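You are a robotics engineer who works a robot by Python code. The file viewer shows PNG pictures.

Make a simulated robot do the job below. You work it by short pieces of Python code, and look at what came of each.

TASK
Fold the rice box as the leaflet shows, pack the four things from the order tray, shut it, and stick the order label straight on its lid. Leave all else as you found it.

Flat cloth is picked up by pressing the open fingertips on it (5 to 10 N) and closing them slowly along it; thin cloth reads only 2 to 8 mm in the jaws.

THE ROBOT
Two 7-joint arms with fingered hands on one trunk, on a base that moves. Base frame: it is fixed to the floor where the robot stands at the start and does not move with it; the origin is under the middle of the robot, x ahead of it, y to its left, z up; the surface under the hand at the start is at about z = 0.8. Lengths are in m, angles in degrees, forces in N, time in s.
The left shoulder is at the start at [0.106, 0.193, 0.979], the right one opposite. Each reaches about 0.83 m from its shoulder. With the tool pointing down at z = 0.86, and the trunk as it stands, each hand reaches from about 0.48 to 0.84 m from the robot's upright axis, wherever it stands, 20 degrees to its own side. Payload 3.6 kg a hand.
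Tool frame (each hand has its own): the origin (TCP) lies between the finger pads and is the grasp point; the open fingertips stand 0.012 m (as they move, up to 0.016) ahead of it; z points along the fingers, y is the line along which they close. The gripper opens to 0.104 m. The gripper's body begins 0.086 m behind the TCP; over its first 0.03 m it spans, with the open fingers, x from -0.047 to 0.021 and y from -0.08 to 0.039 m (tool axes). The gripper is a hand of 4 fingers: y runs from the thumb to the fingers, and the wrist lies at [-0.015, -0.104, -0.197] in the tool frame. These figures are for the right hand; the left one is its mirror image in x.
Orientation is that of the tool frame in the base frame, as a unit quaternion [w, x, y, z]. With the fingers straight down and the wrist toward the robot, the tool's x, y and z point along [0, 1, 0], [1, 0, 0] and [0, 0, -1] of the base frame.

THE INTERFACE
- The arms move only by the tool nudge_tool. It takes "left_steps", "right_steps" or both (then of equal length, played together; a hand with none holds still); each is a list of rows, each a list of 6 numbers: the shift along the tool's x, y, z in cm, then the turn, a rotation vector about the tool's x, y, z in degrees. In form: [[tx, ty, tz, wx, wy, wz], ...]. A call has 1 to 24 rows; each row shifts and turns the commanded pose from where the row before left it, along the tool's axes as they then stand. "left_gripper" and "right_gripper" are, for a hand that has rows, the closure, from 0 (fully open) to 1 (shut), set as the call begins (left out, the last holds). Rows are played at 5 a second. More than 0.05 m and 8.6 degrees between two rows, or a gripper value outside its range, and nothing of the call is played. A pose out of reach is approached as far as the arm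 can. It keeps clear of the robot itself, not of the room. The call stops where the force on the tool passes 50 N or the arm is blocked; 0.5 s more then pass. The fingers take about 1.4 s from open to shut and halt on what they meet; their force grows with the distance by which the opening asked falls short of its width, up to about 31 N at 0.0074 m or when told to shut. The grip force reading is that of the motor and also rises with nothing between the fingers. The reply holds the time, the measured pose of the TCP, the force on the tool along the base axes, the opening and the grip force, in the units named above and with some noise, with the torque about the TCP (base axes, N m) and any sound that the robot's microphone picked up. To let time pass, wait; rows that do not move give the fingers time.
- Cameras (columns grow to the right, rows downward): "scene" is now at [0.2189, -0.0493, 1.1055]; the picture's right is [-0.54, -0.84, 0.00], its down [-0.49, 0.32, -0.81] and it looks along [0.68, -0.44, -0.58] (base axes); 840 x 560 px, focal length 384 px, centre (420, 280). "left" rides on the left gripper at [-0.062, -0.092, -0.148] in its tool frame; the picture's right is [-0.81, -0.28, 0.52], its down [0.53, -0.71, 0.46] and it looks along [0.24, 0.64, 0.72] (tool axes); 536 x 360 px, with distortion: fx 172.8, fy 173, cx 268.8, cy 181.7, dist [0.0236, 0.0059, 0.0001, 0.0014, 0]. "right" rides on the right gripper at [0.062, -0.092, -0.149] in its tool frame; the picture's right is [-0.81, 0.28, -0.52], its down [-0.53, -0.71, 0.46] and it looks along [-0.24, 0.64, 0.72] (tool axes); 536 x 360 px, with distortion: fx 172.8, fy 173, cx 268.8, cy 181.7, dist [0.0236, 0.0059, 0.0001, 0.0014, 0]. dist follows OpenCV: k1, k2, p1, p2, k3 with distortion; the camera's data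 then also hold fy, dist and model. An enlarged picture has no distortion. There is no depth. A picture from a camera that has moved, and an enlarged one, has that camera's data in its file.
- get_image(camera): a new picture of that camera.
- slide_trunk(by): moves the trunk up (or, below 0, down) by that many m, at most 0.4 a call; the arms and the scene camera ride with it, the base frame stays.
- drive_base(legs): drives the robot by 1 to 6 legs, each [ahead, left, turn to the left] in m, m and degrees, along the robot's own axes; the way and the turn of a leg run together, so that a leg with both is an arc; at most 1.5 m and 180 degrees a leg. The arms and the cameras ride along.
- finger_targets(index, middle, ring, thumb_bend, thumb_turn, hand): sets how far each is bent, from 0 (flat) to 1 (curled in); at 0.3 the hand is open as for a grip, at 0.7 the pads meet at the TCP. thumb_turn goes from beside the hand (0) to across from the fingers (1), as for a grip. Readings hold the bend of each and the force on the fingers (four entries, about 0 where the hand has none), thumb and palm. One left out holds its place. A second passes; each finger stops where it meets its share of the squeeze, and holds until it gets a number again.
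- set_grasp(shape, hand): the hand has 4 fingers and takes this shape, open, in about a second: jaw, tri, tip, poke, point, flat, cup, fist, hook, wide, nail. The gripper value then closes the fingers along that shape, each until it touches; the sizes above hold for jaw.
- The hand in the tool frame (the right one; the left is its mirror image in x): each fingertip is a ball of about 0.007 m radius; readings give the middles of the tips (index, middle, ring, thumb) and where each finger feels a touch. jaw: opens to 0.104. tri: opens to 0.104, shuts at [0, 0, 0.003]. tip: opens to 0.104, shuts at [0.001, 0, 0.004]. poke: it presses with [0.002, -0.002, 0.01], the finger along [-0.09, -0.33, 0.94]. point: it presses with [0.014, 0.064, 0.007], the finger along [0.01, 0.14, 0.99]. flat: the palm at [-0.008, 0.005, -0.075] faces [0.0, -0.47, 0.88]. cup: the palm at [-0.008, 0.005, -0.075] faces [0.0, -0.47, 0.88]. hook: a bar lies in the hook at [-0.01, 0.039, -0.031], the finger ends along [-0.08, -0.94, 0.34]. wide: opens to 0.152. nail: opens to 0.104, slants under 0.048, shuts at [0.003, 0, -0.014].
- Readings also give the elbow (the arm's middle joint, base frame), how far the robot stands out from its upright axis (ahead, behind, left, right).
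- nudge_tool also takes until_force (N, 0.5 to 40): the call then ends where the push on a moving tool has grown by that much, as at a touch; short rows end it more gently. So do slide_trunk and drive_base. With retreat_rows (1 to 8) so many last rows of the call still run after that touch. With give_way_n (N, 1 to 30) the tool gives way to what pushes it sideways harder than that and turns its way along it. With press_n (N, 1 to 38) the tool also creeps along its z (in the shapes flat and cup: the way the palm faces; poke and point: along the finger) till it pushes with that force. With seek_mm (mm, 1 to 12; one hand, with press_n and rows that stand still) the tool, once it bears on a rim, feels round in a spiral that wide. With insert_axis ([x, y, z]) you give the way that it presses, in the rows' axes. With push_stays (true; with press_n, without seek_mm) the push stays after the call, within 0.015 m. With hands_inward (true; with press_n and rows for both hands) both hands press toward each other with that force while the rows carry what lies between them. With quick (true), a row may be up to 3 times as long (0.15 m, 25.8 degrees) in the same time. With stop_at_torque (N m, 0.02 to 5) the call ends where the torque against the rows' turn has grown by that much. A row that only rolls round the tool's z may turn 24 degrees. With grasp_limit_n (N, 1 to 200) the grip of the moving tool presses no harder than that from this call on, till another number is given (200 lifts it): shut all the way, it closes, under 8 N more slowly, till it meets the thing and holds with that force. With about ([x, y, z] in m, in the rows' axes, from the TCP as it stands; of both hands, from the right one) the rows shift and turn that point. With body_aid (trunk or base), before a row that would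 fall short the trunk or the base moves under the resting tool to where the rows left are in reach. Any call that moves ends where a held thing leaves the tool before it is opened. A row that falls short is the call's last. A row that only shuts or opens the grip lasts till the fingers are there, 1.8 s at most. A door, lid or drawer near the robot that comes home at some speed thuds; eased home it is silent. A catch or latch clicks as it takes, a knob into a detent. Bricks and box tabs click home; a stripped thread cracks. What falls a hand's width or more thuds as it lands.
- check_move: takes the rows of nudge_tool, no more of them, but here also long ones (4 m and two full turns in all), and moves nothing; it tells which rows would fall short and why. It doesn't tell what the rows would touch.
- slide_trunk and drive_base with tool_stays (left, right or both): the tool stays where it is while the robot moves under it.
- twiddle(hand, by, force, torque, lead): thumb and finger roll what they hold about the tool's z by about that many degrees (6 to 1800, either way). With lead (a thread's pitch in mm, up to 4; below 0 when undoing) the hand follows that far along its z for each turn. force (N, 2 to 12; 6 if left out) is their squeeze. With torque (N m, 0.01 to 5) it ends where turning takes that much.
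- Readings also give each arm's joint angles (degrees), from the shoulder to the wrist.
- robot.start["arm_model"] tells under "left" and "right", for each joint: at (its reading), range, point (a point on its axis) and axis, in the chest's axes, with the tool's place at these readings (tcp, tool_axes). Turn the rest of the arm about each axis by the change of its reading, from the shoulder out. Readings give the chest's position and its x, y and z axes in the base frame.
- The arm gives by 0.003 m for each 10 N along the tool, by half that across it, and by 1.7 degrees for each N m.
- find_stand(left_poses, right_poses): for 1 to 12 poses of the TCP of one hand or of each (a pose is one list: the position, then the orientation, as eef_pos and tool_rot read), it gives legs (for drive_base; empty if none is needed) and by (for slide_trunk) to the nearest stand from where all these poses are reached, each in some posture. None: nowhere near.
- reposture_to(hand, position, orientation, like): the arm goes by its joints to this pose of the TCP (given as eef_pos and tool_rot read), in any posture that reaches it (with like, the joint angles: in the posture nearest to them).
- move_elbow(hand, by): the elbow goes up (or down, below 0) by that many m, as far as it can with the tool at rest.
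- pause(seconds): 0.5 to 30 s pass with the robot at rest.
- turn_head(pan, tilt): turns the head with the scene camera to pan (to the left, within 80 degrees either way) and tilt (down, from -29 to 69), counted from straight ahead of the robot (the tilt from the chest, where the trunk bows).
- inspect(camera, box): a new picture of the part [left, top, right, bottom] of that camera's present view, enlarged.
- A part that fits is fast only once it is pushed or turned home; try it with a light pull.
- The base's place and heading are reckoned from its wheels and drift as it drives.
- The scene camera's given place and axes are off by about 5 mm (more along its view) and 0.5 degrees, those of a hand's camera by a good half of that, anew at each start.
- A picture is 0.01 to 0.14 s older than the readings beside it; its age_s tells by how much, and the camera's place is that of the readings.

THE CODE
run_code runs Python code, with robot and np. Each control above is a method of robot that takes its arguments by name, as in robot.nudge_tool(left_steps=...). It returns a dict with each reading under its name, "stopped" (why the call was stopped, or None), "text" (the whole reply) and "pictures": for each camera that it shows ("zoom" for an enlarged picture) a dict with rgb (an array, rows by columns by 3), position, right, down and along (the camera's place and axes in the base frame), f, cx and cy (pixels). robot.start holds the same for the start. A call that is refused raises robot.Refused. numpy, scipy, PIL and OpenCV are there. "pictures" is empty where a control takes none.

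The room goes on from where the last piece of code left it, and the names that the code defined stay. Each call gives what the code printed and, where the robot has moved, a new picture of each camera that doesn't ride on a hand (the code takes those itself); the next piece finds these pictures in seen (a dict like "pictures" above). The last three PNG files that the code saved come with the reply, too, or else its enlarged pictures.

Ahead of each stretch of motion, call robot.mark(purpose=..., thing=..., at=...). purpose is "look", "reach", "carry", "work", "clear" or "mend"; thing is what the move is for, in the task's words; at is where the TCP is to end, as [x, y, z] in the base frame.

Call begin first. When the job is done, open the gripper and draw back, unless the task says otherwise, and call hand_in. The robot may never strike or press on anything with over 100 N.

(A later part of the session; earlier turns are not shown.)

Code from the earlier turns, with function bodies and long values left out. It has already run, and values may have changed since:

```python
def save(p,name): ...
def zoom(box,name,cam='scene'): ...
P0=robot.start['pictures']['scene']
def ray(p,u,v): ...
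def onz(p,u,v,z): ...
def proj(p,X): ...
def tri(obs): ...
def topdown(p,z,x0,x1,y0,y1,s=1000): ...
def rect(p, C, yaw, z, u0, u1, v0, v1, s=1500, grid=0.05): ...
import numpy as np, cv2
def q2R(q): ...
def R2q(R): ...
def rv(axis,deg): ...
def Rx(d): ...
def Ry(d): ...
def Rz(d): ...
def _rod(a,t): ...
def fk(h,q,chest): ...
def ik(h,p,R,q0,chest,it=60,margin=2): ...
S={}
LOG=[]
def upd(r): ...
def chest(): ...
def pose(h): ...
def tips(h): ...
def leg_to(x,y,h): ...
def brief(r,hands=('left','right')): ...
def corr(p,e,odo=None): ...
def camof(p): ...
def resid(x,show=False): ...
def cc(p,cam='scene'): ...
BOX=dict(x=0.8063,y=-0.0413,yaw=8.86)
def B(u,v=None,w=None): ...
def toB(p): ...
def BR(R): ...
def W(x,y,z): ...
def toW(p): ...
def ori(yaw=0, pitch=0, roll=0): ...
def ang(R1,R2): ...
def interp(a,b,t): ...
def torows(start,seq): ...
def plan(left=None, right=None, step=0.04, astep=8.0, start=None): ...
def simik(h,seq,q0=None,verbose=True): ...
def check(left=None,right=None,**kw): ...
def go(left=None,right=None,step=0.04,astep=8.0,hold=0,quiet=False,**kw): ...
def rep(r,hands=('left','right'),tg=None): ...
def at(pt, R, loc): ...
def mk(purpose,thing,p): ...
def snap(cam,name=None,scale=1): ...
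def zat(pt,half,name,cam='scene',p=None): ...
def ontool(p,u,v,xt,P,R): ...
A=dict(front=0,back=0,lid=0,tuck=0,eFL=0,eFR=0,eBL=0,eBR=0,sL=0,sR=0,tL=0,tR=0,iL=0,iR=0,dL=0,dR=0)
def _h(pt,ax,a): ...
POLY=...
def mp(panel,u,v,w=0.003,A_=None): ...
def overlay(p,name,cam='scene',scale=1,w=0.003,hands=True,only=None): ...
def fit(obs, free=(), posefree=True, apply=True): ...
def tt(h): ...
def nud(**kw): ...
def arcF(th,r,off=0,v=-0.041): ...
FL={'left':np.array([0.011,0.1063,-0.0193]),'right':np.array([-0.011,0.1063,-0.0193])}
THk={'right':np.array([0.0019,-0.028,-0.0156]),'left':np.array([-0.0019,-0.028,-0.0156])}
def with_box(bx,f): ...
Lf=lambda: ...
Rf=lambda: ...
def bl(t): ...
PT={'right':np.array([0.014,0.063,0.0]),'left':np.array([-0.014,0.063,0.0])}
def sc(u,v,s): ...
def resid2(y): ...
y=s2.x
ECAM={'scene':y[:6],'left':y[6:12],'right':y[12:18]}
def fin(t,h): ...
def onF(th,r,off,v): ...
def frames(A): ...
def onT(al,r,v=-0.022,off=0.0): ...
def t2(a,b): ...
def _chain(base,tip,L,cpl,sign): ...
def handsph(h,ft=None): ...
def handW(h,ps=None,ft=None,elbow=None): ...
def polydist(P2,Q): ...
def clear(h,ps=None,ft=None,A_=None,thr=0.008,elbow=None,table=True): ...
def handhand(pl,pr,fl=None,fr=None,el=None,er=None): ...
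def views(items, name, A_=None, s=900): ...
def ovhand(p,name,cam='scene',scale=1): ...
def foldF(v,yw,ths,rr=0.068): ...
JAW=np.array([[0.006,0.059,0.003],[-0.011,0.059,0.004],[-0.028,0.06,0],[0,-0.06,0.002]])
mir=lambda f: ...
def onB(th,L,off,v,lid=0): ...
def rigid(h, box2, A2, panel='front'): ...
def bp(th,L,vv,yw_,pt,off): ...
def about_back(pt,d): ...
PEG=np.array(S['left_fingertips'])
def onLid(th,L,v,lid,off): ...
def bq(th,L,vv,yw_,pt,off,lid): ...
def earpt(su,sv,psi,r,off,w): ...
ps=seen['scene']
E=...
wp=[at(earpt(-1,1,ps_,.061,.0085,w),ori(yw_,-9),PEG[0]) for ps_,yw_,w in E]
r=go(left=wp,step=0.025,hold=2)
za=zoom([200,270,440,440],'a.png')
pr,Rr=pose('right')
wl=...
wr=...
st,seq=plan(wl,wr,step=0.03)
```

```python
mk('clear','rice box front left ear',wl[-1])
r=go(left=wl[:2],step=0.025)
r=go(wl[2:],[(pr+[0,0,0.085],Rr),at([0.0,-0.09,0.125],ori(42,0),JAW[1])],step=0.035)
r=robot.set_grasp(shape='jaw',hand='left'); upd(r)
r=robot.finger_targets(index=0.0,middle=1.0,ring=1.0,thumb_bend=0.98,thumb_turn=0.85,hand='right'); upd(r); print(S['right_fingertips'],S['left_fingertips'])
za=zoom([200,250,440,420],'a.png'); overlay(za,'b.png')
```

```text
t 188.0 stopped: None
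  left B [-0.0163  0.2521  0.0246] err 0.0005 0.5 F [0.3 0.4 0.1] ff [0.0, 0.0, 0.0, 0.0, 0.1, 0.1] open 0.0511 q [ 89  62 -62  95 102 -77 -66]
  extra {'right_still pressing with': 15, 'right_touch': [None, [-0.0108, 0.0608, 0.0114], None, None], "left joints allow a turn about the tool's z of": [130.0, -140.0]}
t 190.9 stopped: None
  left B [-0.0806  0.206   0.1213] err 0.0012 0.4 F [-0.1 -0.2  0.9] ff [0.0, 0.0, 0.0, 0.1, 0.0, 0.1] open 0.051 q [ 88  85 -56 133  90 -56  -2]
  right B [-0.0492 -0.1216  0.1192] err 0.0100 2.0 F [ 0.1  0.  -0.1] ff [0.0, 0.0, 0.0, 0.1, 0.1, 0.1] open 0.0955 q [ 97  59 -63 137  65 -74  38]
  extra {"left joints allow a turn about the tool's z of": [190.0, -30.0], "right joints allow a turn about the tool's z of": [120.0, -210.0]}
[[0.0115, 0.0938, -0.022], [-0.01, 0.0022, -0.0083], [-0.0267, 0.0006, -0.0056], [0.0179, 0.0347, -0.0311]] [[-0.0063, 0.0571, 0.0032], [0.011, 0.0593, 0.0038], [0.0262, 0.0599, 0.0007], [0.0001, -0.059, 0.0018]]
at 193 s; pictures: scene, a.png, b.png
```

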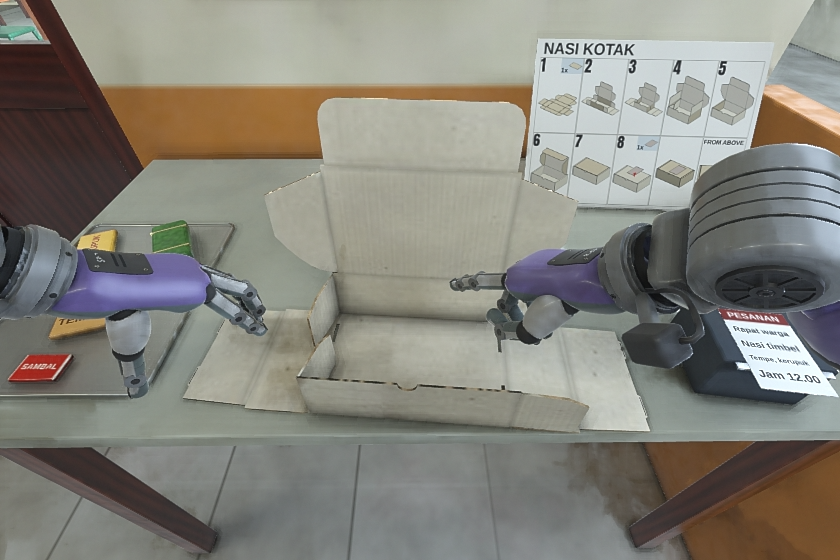

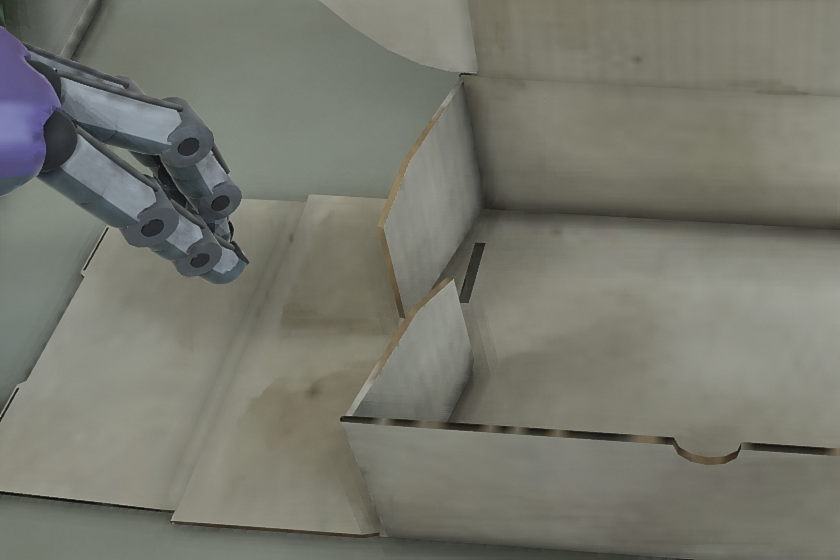

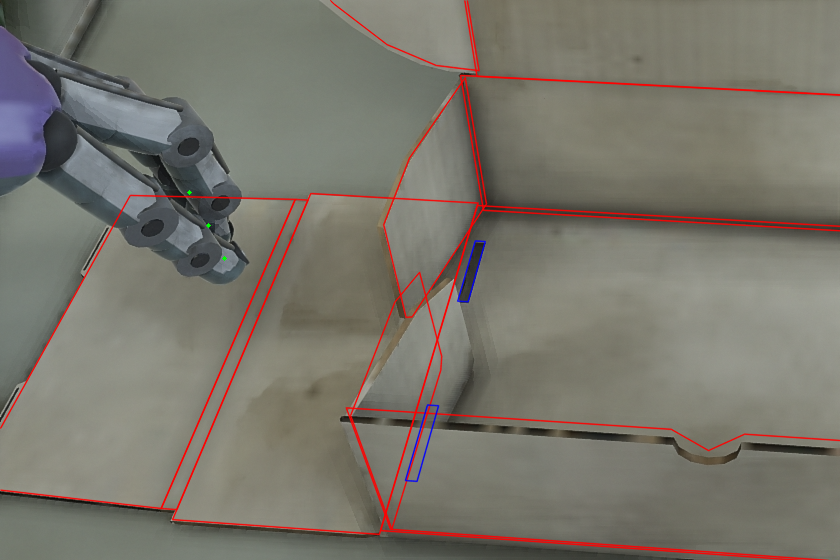

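```python
zb_=zoom([440,265,680,435],'a.png'); zp=zoom([640,275,840,415],'b.png'); A['eFL']=98
ps=snap('scene')
fit([(za,'scene',('iL',.073,.2837),(131,195)),(za,'scene',('sL',.0805,.2015),(309,195)),(za,'scene',('base',.042,.1166),(472,272)),(za,'scene',('sL',-.0805,.2015),(171,521)),(za,'scene',('front',-.1566,.012,0),(673,444)),(za,'scene',('front',-.1566,.12,0),(341,421)),(za,'scene',('eFL',-.139,.1946,.0015),(449,280)),(za,'scene',('eBL',.139,.1946,.0015),(382,226)),(za,'scene',('lid',.157,.113),(478,75)),
(ps,'scene',('base',.042,-.1166),(499.5,342)),(ps,'scene',('iR',-.073,-.2837),(649.5,430.5)),(ps,'scene',('iR',.073,-.2837),(615,331))][1:],free=('front','back','eBL','eFL'))
```

```text
fit [  0.6519   0.0191 -28.9914] {'front': np.float64(91.5), 'back': np.float64(83.9), 'eBL': np.float64(78.6), 'eFL': np.float64(100.8)} res mm [0.6 0.2 0.7 0.8 0.7 0.4 0.6 1.1 0.5 0.6 1.3]
at 196 s; pictures: a.png, b.png
```

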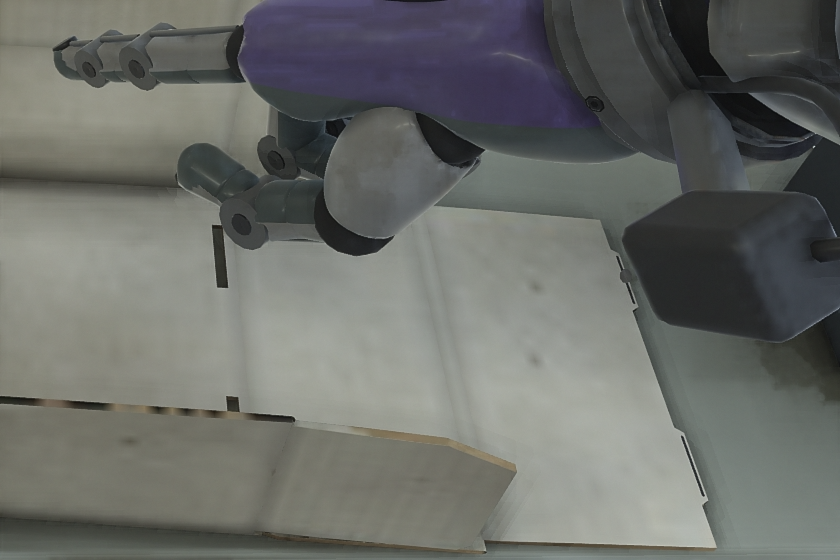

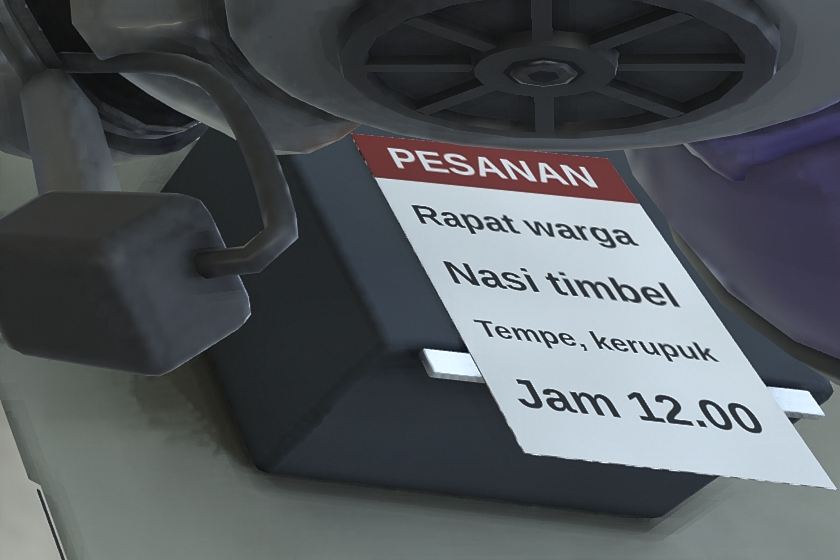

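```python
P0c=corr(P0,ECAM['scene'],y[18:21]); zpc=cc(zp); LAB={}
for n,a,b in (('BL',(489,240),(354,134)),('BR',(552,240),(608,157)),('FL',(505,295),(525,453)),('FR',(581,295),(836,489))):
    X,e=tri([(P0c,*a),(zpc,*b)]); LAB[n]=X; print(n,toW(X),toB(X),e)
print(np.linalg.norm(LAB['BL']-LAB['FL']),np.linalg.norm(LAB['FR']-LAB['FL']))
for n,uv in (('botFL',(262,471)),('botFR',(655,520)),('botBL',(160,192))): print(n,toW(onz(zpc,*uv,0.8)),toB(onz(zpc,*uv,0.8)))
```

```text
BL [ 0.5094 -0.3789  0.8752] [ 0.0607 -0.3846  0.0752] [0.0004, 0.0004]
BR [ 0.5047 -0.4599  0.871 ] [ 0.0613 -0.4658  0.071 ] [0.0005, 0.0005]
FL [ 0.3968 -0.363   0.8758] [-0.0527 -0.3763  0.0758] [0.0, 0.0]
FR [ 0.3878 -0.4398  0.8745] [-0.0567 -0.4535  0.0745] [0.0003, 0.0003]
0.11370956778058071 0.07730671475828595
botFL [ 0.4334 -0.3496  0.8   ] [-0.0171 -0.3604  0.    ]
botFR [ 0.4174 -0.4631  0.8   ] [-0.0256 -0.4748  0.    ]
botBL [ 0.5468 -0.3688  0.8   ] [ 0.0973 -0.3721  0.    ]
at 196 s; pictures: none, as the robot has not moved
```

```python
JL=mir(JAW); PEGR=np.array([[0.0115,0.096,-0.0234],[-0.0093,-0.0074,-0.0563],[-0.025,-0.0099,-0.0631],[0.0179,0.0347,-0.0311]])
wl=[at([-0.015,0.088,0.10],ori(-50,0),JL[2]),at([-0.018,0.09,0.048],ori(-52,0),JL[2]),at([-0.02,0.108,0.046],ori(-52,0),JL[2]),at([-0.022,0.1245,0.046],ori(-52,0),JL[2]),at([-0.018,0.085,0.046],ori(-30,0),JL[2]),at([-0.018,0.03,0.03],ori(-10,0),JL[1]),at([-0.018,0.028,0.012],ori(-10,0),JL[1])]
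wr=[at([0.0,-0.13,0.135],ori(62,-3),PEGR[0]),at([0.04,-0.21,0.10],ori(75,-5),PEGR[0]),at([0.075,-0.222,0.07],ori(82,-7),PEGR[0]),at([0.10,-0.215,0.04],ori(86,-8),PEGR[0]),at([0.108,-0.195,0.025],ori(88,-8),PEGR[0]),at([0.108,-0.18,0.018],ori(88,-8),PEGR[0])]
A['eBR']=-2
st,seq=plan(wl,wr,step=0.03)
for a,b in zip(seq['left'],seq['right']): print(clear('left',a,JL,thr=0.004),'|',clear('right',b,PEGR,thr=0.006),'|',handhand(a,b,JL,PEGR))
check(wl,wr)
```

```text
|  | index/indextip:196
 |  | index/indextip:192
 |  | index/indextip:189
 |  | index/indextip:187
 |  | index/indextip:209
 |  | index/indextip:232
 |  | index/indextip:255
 |  | index/indextip:279
ringtip-eFL:1 ring-eFL:2 |  | index/indextip:298
ringtip-eFL:-8 ring-eFL:-7 |  | middle/indextip:317
ring-eFL:-5 ringtip-eFL:-4 middletip-eFL:-3 middle-eFL:-1 |  | middle/indextip:325
middletip-eFL:-9 middle-eFL:-9 index-eFL:-1 indextip-eFL:2 ring-eFL:3 ringtip-eFL:3 |  | middle/indextip:335
ring-eFL:-9 ringtip-eFL:-9 middletip-eFL:3 |  | middle/indextip:315
ringtip-eFL:2 ring-eFL:2 |  | index/indextip:295
 |  | index/indextip:276
 |  | index/indextip:256
 |  | index/indextip:237
 |  | index/indextip:219
middletip-base:2 indextip-base:3 |  | index/indextip:215
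left rows 17 worst [ 0.0018  0.2676 13.    ] q [ 78  38 -72 138  22 -95  69] elbowW [0.277  0.3616 0.9464]
right rows 17 worst [0. 0. 2.] q [ 96  47 -65  66 100 -79 -72] elbowW [ 0.2942 -0.4039  1.0342]
every row is in reach
left fingertips at the last pose, as now bent (base frame): [[0.637, 0.041, 0.813], [0.649, 0.053, 0.812], [0.659, 0.065, 0.815], [0.55, 0.119, 0.814]]
right fingertips at the last pose, as now bent (base frame): [[0.658, -0.19, 0.822], [0.626, -0.285, 0.868], [0.639, -0.294, 0.874], [0.621, -0.24, 0.836]]
at 198 s; pictures: scene
```

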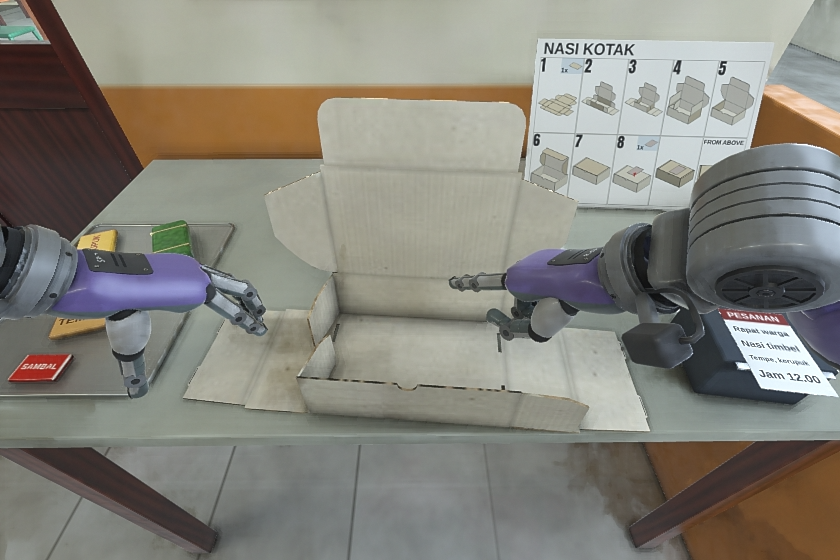

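```python
mk('reach','rice box rear right ear',wr[-1])
r=go(wl,wr,step=0.03)
r=nud(left_steps=[[0]*6]*4,press_n=15,push_stays=True); print(S['right_fingertips']); tt('left'); tt('right')
A['eFL']=88; za=zoom([260,240,680,440],'a.png'); overlay(za,'b.png'); pr_=snap('right'); overlay(pr_,'c.png','right',1.6)
```

```text
t 202.7 stopped: None
  left B [-0.0795  0.0283  0.0152] err 0.0019 0.2 F [-0.4  0.1 -0.1] ff [0.1, 0.0, 0.0, 0.0, 0.0, 0.0] open 0.0979 q [ 78  39 -73 138  23 -95  70]
  right B [ 0.1147 -0.2807  0.0099] err 0.0030 0.5 F [-0.2 -0.5  0.5] ff [0.0, 0.0, 0.0, 0.0, 0.0, 0.0] open 0.0489 q [ 95  47 -62  66  98 -80 -71]
  extra {"left joints allow a turn about the tool's z of": [250.0, -20.0], "right joints allow a turn about the tool's z of": [240.0, -50.0]}
t 204.0 stopped: None
  left B [-0.0789  0.0272  0.0122]  F [-5.   0.5 14.2] ff [0.0, 14.8, 0.0, 0.1, 0.1, 0.0] open 0.0965 q [ 77  39 -74 139  19 -94  70]
  extra {'left_mean force': [-2.06, 1.8, 10.83], 'left_still pressing with': 15, 'left_touch': [None, [0.0086, 0.0605, 0.0113], None, None], 'right_mean force': [-0.03, -0.02, 0.05], "left joints allow a turn about the tool's z of": [250.0, -30.0]}
[[0.0126, 0.0961, -0.025], [-0.0096, -0.007, -0.0587], [-0.0247, -0.0093, -0.0633], [0.0179, 0.0347, -0.0311]]
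   tips left [[-0.0237, 0.0112, 0.0108], [-0.0202, 0.0282, 0.0115], [-0.0152, 0.044, 0.0136], [-0.137, 0.0375, 0.0085]] touch [None, [0.0086, 0.0605, 0.0113], None, None]
   tips right [[0.1057, -0.1801, 0.0216], [0.1238, -0.2783, 0.0695], [0.1388, -0.2805, 0.0743], [0.0979, -0.2398, 0.0363]] touch None
at 205 s; pictures: scene, a.png, b.png, c.png
```

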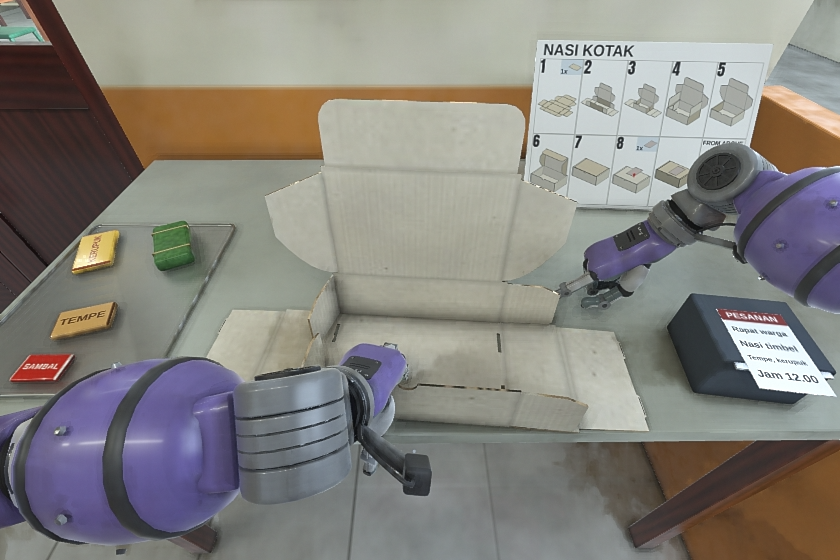

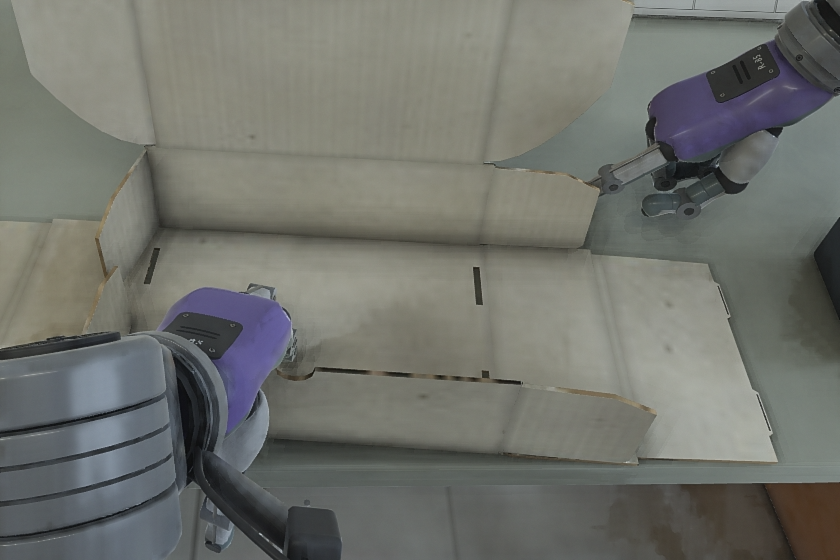

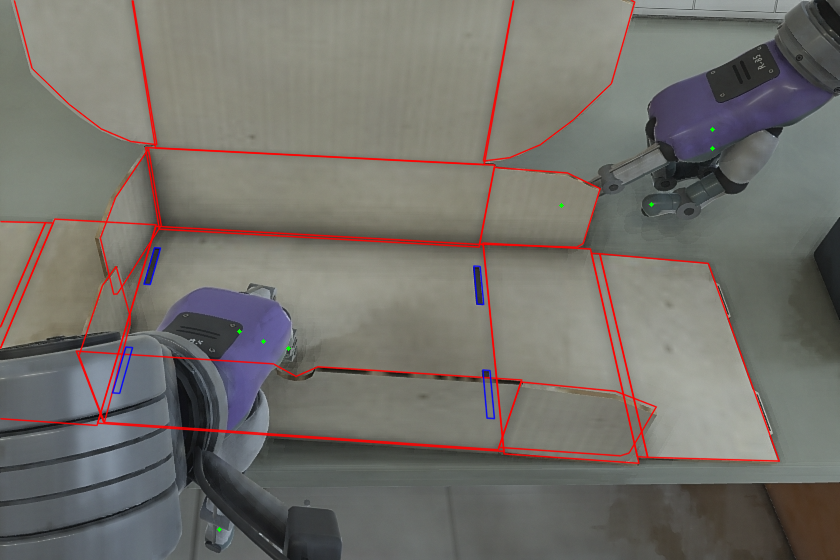

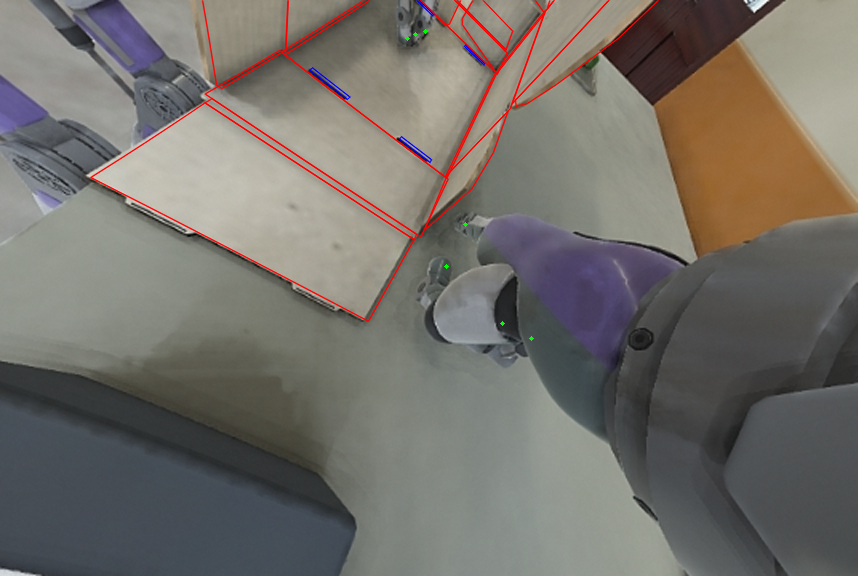

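```python
import inspect as _i
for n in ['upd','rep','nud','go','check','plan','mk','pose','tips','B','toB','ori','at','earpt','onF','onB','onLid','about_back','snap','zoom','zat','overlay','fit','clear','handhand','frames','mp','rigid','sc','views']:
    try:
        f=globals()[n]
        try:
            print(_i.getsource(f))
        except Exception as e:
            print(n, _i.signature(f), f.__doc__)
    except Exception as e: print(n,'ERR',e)
print(BOX); print(A)
```

```text
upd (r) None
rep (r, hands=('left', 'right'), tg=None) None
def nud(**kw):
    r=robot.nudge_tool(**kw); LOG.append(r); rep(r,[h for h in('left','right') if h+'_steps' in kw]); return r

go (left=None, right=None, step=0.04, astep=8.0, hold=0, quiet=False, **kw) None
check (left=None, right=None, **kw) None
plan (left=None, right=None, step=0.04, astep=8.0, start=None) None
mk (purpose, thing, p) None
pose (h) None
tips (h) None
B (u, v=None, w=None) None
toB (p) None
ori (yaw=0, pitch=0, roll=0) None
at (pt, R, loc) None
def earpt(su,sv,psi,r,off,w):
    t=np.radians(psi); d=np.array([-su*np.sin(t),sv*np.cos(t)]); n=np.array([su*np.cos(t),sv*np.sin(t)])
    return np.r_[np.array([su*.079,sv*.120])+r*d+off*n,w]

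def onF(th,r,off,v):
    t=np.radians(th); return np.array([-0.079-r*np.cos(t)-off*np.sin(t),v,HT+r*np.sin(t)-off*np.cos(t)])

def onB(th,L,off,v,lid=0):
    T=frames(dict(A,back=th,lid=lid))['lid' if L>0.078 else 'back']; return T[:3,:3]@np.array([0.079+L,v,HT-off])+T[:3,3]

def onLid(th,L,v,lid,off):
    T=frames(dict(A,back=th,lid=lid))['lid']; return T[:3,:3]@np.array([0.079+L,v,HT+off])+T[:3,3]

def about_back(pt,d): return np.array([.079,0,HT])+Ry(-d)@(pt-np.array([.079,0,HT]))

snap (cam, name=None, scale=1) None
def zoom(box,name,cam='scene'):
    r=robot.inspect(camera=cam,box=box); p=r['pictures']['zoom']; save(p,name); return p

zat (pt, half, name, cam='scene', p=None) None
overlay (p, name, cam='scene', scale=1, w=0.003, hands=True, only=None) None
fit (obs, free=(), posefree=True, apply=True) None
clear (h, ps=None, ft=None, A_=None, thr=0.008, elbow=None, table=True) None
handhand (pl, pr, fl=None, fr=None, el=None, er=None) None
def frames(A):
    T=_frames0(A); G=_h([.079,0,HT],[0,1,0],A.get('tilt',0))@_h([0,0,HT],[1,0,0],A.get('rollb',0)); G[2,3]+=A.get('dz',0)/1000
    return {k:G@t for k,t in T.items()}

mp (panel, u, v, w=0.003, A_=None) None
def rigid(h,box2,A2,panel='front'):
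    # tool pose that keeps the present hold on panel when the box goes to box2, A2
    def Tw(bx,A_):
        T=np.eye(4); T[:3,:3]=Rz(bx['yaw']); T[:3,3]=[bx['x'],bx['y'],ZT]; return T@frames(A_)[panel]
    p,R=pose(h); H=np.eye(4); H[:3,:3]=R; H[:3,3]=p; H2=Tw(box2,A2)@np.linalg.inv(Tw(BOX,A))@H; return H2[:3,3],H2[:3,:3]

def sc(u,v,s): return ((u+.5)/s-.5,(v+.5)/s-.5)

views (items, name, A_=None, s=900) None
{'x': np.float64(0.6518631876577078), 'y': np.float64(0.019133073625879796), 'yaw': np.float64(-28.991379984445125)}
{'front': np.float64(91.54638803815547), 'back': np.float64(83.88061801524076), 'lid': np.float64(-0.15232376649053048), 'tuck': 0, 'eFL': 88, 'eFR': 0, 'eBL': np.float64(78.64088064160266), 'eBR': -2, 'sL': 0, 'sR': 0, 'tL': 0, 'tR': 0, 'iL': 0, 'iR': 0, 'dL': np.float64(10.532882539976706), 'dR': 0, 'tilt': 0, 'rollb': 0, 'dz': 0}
at 205 s; pictures: none, as the robot has not moved
```

```python
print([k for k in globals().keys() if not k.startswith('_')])
print(S.keys())
for h in ('left','right'):
    p,R=pose(h); print(h,toB(p),p); print(np.round(R,3)); print(np.round([toB(t) for t in tips(h)],4))
print('PEGR',PEGR); print('PEG',PEG); print('JAW',JAW); print('JL',JL); print('PT',PT); print('FL',FL); print('THk',THk)
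print(POLY)
p=snap('scene','s0',2); overlay(p,'o0','scene',2)
```

```text
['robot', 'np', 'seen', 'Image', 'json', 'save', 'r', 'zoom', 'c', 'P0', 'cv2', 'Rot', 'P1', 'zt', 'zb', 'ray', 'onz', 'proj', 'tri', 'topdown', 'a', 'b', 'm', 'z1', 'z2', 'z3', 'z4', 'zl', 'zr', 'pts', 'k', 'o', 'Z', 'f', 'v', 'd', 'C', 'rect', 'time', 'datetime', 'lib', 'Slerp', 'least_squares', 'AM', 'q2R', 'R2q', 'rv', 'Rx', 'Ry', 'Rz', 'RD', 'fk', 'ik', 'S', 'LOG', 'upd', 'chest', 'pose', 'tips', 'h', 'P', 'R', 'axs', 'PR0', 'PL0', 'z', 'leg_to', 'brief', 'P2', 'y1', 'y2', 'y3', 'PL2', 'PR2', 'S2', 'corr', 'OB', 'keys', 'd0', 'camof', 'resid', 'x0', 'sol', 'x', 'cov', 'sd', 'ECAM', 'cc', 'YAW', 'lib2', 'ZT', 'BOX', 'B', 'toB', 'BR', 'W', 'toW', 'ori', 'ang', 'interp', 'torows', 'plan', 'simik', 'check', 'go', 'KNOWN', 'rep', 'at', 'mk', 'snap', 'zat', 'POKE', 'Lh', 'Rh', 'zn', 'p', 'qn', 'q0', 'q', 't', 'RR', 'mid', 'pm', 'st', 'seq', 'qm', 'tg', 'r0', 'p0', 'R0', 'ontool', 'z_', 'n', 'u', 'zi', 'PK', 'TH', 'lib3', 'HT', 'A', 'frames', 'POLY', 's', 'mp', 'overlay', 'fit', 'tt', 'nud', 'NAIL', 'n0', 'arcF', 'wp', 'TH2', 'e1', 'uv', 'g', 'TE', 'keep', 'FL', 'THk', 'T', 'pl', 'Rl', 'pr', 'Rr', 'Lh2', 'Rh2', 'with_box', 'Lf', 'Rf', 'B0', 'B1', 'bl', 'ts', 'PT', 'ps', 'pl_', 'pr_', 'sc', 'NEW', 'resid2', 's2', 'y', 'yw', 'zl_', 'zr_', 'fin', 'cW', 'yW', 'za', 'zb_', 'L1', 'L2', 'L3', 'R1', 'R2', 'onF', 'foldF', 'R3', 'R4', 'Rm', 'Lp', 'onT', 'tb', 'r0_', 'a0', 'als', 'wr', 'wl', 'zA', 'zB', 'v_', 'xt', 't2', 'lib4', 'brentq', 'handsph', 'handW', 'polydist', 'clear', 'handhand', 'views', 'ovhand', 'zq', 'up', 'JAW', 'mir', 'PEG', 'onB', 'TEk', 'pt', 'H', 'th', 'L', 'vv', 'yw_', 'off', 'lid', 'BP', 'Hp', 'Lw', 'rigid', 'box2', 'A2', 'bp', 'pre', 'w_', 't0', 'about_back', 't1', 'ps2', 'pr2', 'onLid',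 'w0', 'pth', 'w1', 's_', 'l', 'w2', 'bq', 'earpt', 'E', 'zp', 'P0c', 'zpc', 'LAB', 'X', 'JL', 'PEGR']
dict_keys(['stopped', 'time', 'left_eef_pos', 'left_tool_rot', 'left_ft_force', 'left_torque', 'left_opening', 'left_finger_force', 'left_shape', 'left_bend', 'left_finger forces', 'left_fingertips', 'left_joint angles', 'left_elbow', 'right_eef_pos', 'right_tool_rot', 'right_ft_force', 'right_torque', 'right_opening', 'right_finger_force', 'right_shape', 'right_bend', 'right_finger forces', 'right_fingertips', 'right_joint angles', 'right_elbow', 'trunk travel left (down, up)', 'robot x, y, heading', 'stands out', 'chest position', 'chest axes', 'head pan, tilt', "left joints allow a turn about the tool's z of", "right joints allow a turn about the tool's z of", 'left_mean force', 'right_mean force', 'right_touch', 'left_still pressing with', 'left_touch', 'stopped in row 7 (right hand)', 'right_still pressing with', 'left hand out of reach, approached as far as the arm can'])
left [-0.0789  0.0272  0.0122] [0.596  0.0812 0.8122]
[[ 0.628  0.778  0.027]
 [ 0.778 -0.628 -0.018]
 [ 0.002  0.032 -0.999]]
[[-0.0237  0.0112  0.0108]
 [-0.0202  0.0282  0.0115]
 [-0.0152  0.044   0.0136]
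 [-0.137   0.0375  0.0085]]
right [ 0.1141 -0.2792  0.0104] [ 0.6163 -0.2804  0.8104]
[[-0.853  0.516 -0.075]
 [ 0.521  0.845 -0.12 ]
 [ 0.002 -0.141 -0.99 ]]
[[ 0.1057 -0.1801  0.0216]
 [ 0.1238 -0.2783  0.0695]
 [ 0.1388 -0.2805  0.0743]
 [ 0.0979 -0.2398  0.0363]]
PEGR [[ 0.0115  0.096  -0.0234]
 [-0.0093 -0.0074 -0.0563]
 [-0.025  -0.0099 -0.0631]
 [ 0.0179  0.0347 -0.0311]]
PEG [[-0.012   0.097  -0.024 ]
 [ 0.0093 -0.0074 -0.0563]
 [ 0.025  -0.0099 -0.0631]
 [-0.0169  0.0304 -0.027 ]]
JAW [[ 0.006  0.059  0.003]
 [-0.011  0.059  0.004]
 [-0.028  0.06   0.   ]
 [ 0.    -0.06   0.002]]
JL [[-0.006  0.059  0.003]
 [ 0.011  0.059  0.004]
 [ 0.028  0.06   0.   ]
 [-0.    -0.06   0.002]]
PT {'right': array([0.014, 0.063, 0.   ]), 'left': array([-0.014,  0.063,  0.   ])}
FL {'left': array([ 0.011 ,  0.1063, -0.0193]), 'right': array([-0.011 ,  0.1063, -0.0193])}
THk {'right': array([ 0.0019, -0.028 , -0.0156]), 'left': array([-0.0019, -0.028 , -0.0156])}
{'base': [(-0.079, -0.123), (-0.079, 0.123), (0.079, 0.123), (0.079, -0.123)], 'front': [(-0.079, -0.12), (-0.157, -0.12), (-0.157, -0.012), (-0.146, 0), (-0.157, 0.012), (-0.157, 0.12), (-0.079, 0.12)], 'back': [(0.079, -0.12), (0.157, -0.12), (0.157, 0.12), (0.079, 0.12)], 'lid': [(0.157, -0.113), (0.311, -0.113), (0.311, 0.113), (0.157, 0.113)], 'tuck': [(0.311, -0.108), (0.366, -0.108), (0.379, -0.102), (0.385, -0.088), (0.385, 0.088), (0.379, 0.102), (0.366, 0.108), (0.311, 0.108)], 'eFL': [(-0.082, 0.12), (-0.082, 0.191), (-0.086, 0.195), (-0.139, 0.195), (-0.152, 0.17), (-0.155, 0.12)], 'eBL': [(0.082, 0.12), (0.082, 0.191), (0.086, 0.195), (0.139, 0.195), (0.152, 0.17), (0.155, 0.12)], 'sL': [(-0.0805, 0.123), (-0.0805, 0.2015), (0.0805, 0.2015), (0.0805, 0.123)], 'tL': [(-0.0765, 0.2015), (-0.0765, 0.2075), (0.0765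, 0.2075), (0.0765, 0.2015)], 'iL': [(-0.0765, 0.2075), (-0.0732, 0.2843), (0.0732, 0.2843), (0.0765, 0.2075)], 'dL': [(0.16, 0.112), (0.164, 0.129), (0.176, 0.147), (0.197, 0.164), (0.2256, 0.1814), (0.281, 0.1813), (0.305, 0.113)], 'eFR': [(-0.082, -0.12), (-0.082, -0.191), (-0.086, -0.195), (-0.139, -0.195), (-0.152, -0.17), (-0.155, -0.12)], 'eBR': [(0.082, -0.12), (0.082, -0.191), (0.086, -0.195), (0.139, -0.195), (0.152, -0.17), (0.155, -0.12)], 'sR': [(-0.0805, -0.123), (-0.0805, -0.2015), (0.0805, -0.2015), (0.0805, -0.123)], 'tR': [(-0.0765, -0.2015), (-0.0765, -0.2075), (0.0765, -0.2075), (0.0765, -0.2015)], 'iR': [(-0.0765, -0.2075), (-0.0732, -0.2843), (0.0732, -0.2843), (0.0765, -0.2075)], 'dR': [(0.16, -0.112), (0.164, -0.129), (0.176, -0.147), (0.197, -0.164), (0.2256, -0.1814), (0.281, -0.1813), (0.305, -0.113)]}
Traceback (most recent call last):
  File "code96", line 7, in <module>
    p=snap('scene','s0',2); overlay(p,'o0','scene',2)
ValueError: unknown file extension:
at 207 s; pictures: none, as the robot has not moved
```

```python
p=snap('scene','s0.png',2); overlay(p,'o0.png','scene',2)
import dis
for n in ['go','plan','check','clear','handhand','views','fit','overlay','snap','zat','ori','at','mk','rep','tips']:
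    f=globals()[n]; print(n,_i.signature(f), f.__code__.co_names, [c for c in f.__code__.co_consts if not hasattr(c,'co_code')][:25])
print(len(LOG))
```

```text
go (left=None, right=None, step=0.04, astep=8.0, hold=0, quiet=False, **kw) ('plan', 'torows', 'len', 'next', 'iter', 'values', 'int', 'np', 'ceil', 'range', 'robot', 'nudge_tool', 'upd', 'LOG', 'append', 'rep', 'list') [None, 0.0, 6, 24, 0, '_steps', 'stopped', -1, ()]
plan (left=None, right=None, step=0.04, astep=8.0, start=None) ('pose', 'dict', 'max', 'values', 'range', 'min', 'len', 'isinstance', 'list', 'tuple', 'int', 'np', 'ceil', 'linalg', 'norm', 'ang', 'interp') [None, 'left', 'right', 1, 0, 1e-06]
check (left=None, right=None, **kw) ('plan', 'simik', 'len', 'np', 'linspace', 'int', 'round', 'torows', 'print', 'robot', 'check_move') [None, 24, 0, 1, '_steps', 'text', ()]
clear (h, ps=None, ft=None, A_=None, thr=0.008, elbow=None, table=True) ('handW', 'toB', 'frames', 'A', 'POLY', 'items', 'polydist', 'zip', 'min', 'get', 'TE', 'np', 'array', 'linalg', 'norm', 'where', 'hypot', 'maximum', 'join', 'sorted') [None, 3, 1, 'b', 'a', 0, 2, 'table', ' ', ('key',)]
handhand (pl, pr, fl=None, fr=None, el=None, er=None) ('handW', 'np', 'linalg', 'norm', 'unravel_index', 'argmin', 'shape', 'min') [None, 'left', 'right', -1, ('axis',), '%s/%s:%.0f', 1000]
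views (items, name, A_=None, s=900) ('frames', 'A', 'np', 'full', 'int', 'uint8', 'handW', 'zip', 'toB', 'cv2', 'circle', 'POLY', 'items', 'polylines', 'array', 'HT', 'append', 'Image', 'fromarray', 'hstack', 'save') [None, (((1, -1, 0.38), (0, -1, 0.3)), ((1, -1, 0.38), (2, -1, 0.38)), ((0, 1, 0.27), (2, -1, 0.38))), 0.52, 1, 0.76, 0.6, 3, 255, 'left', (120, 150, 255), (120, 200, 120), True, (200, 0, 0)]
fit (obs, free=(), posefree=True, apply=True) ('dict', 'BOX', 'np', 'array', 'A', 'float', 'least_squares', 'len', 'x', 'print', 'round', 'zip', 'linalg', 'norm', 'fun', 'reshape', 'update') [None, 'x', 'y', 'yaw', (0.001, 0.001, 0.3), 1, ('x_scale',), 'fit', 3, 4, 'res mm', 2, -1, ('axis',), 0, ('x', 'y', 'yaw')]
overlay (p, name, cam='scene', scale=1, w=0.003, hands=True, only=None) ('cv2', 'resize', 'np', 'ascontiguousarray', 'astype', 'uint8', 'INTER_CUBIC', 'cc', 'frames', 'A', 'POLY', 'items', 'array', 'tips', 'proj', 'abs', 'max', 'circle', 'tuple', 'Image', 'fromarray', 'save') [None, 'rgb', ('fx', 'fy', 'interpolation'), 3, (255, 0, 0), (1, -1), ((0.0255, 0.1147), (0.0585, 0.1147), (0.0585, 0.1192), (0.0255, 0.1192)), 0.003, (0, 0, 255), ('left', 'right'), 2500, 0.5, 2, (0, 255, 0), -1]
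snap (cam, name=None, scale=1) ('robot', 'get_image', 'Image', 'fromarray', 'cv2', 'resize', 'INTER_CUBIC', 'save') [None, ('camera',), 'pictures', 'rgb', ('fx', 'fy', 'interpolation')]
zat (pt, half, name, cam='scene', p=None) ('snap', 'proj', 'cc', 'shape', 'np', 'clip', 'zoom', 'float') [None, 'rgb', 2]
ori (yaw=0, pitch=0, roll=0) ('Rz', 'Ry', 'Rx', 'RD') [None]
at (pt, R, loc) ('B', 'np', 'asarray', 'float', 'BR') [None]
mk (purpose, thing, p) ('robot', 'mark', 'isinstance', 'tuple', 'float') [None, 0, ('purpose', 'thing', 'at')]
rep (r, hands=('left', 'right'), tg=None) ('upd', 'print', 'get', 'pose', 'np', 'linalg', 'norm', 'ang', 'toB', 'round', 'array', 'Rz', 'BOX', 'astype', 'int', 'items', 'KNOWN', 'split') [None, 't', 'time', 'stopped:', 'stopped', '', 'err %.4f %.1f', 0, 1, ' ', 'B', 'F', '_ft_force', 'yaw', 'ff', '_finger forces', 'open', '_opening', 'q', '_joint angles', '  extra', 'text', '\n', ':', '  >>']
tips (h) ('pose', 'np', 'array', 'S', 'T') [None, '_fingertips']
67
at 209 s; pictures: s0.png, o0.png
```

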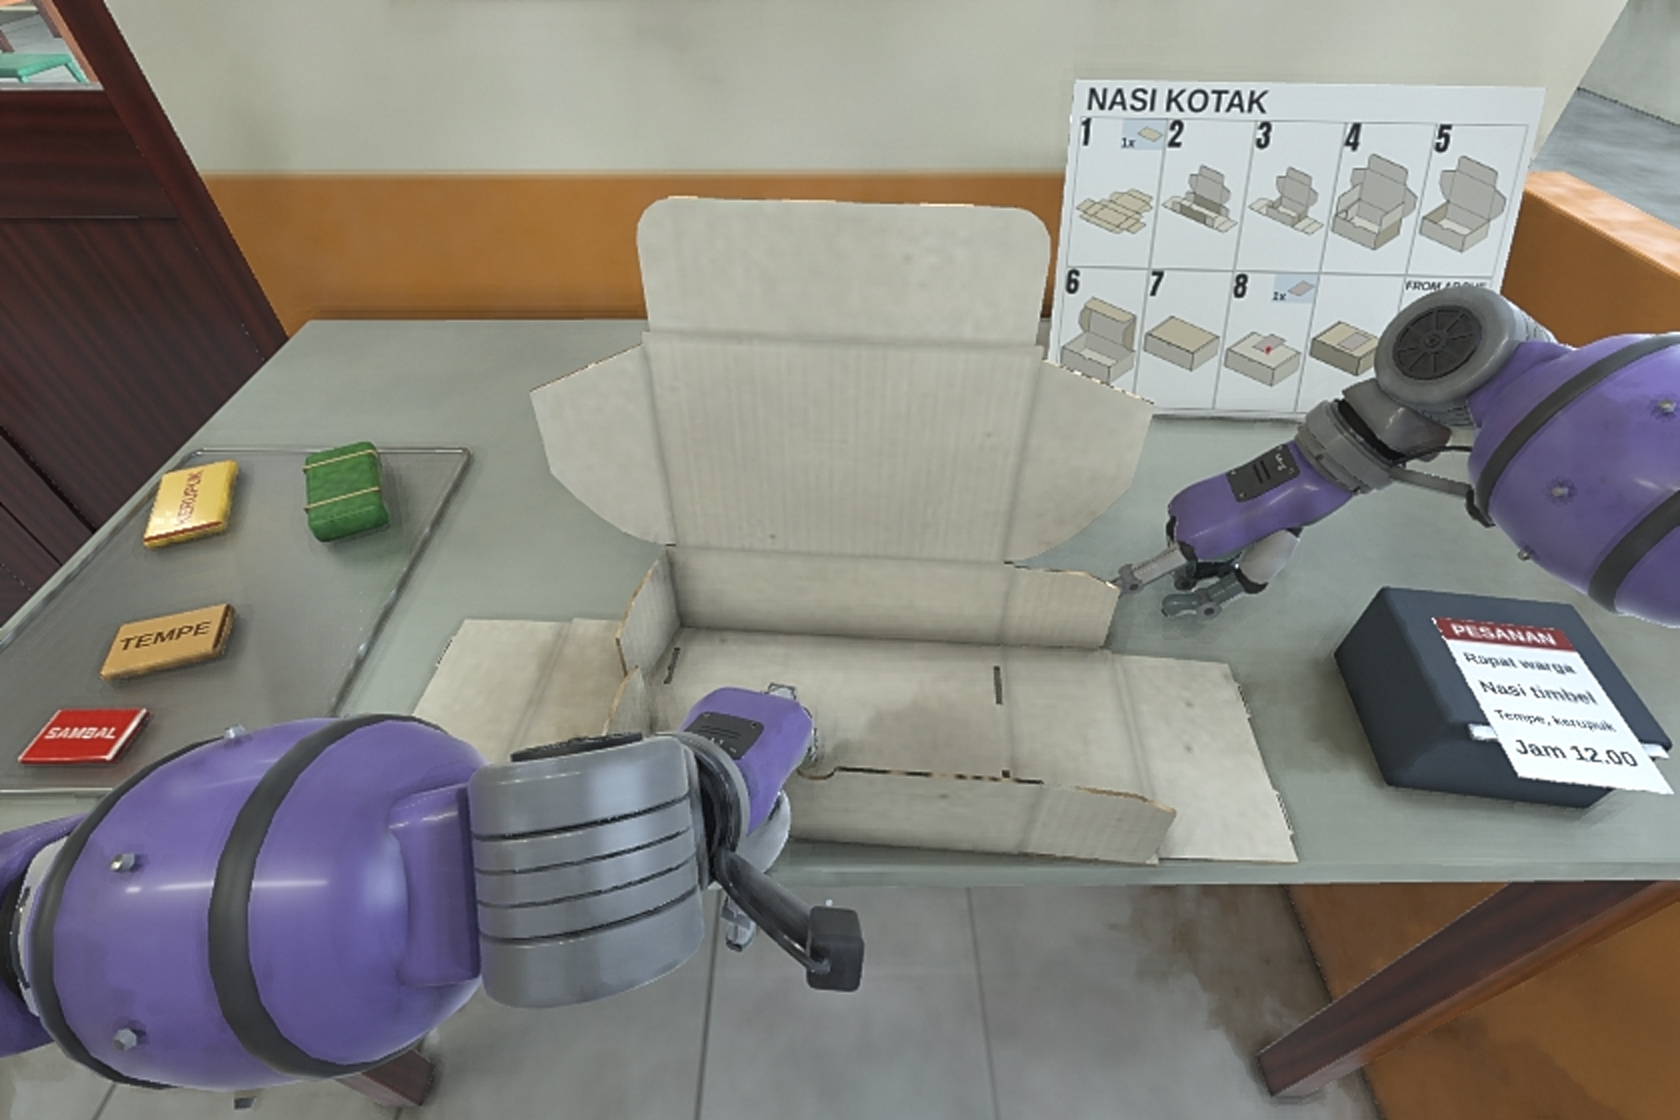

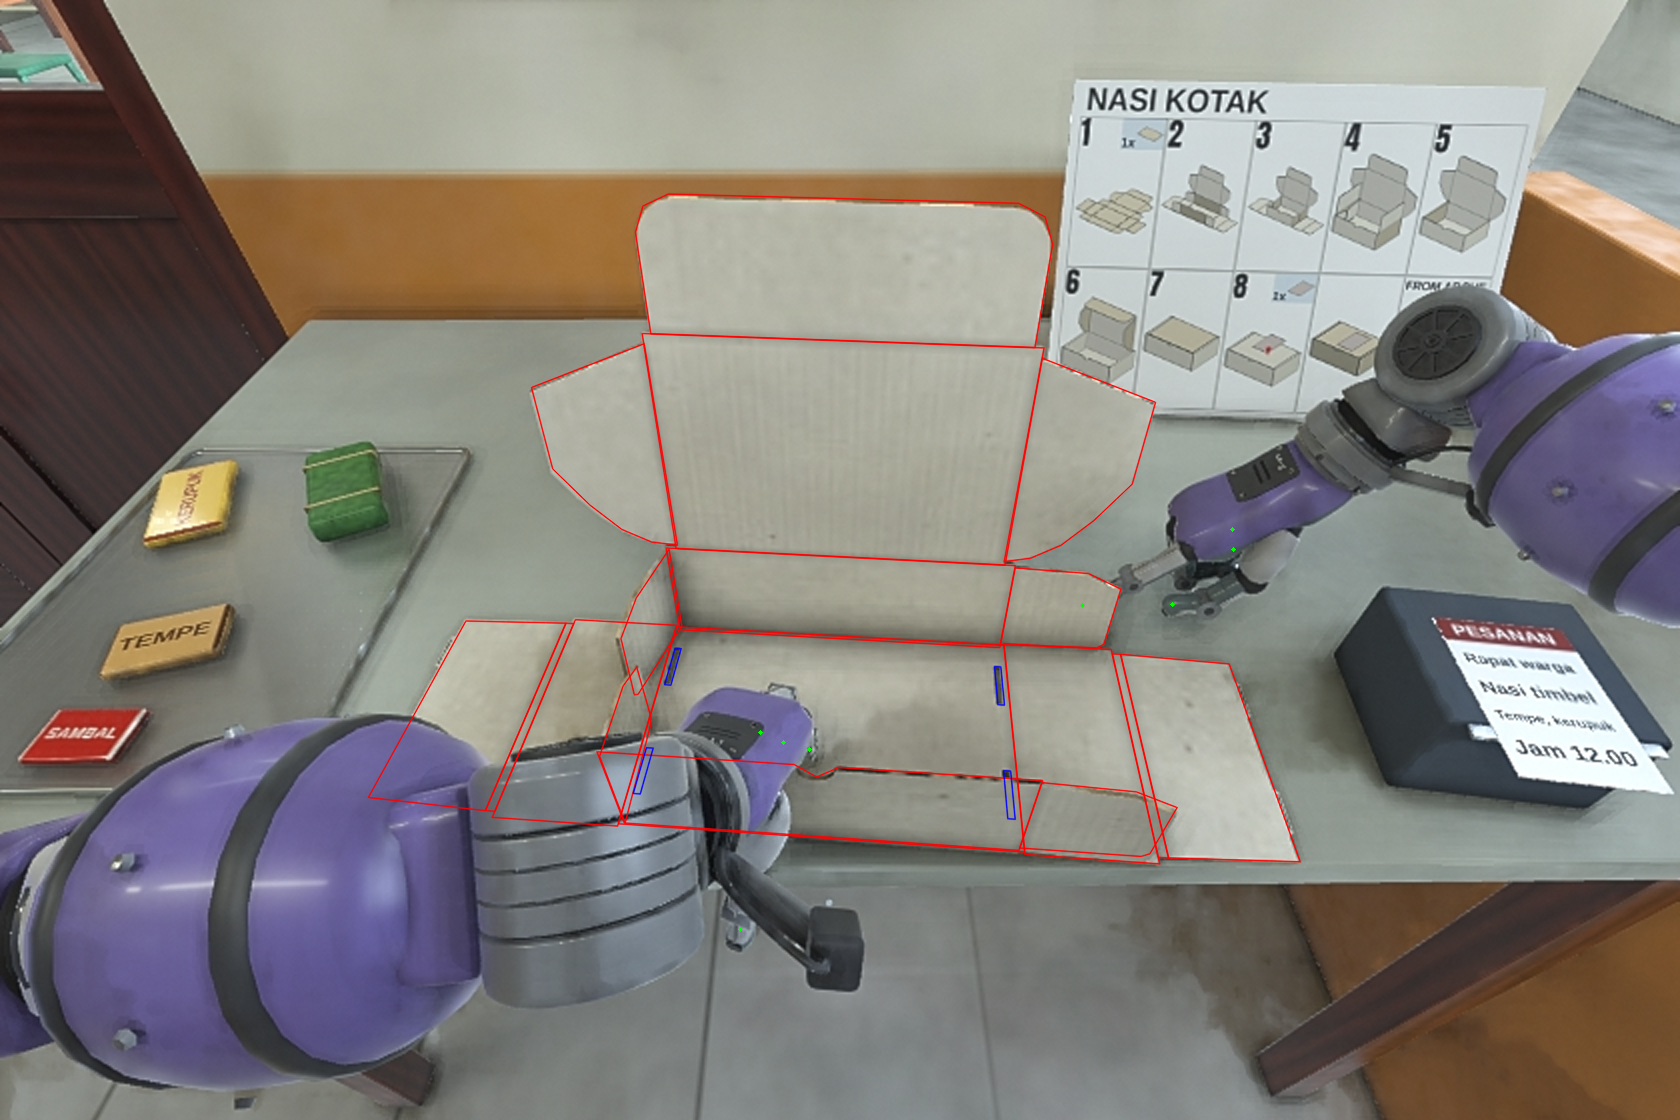

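```python
psis=[0,15,30,45,60,75,90,105,118,128]
wp=[]
for ps_ in psis:
    f=min(ps_/128,1)
    yaw=88-26*f; w=.020+.008*f
    pt=earpt(1,-1,ps_,.06,.0085,w); 
    if ps_==0: pt[0]+=.003
    P_=at(pt,ori(yaw,-8),PEGR[0]); wp.append(P_)
    print(ps_,np.round(pt,3),clear('right',P_,PEGR,dict(A,eBR=ps_)),handhand(pose('left'),P_,JL,PEGR))
check(right=wp)
views([('right',wp[-1],PEGR),('left',pose('left'),JL)],'v.png',dict(A,eBR=128))
```

```text
0 [ 0.09 -0.18  0.02] index-eBR:-1 indextip-eBR:-0 index/indextip:206
15 [ 0.072 -0.18   0.021] indextip-eBR:-2 index-eBR:-2 index/indextip:198
30 [ 0.056 -0.176  0.022] indextip-eBR:-2 index-eBR:1 index/indextip:188
45 [ 0.043 -0.168  0.023] indextip-eBR:-1 index-eBR:3 index/indextip:175
60 [ 0.031 -0.157  0.024] indextip-eBR:-1 index-eBR:5 index/indextip:161
75 [ 0.023 -0.144  0.025] indextip-eBR:-1 index-eBR:7 index/indextip:146
90 [ 0.019 -0.128  0.026] indextip-eBR:-0 index/indextip:130
105 [ 0.019 -0.113  0.027] indextip-eBR:1 index/indextip:115
118 [ 0.022 -0.099  0.027] indextip-eBR:1 index/indextip:104
128 [ 0.026 -0.09   0.028] indextip-eBR:2 index/indextip:96
right rows 10 worst [0. 0. 1.] q [ 85  61 -65 117  75 -63  -7] elbowW [ 0.2257 -0.4541  1.0292]
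every row is in reach
right fingertips at the last pose, as now bent (base frame): [[0.632, -0.072, 0.829], [0.562, -0.144, 0.876], [0.569, -0.158, 0.881], [0.577, -0.101, 0.843]]
at 211 s; pictures: scene, v.png
```

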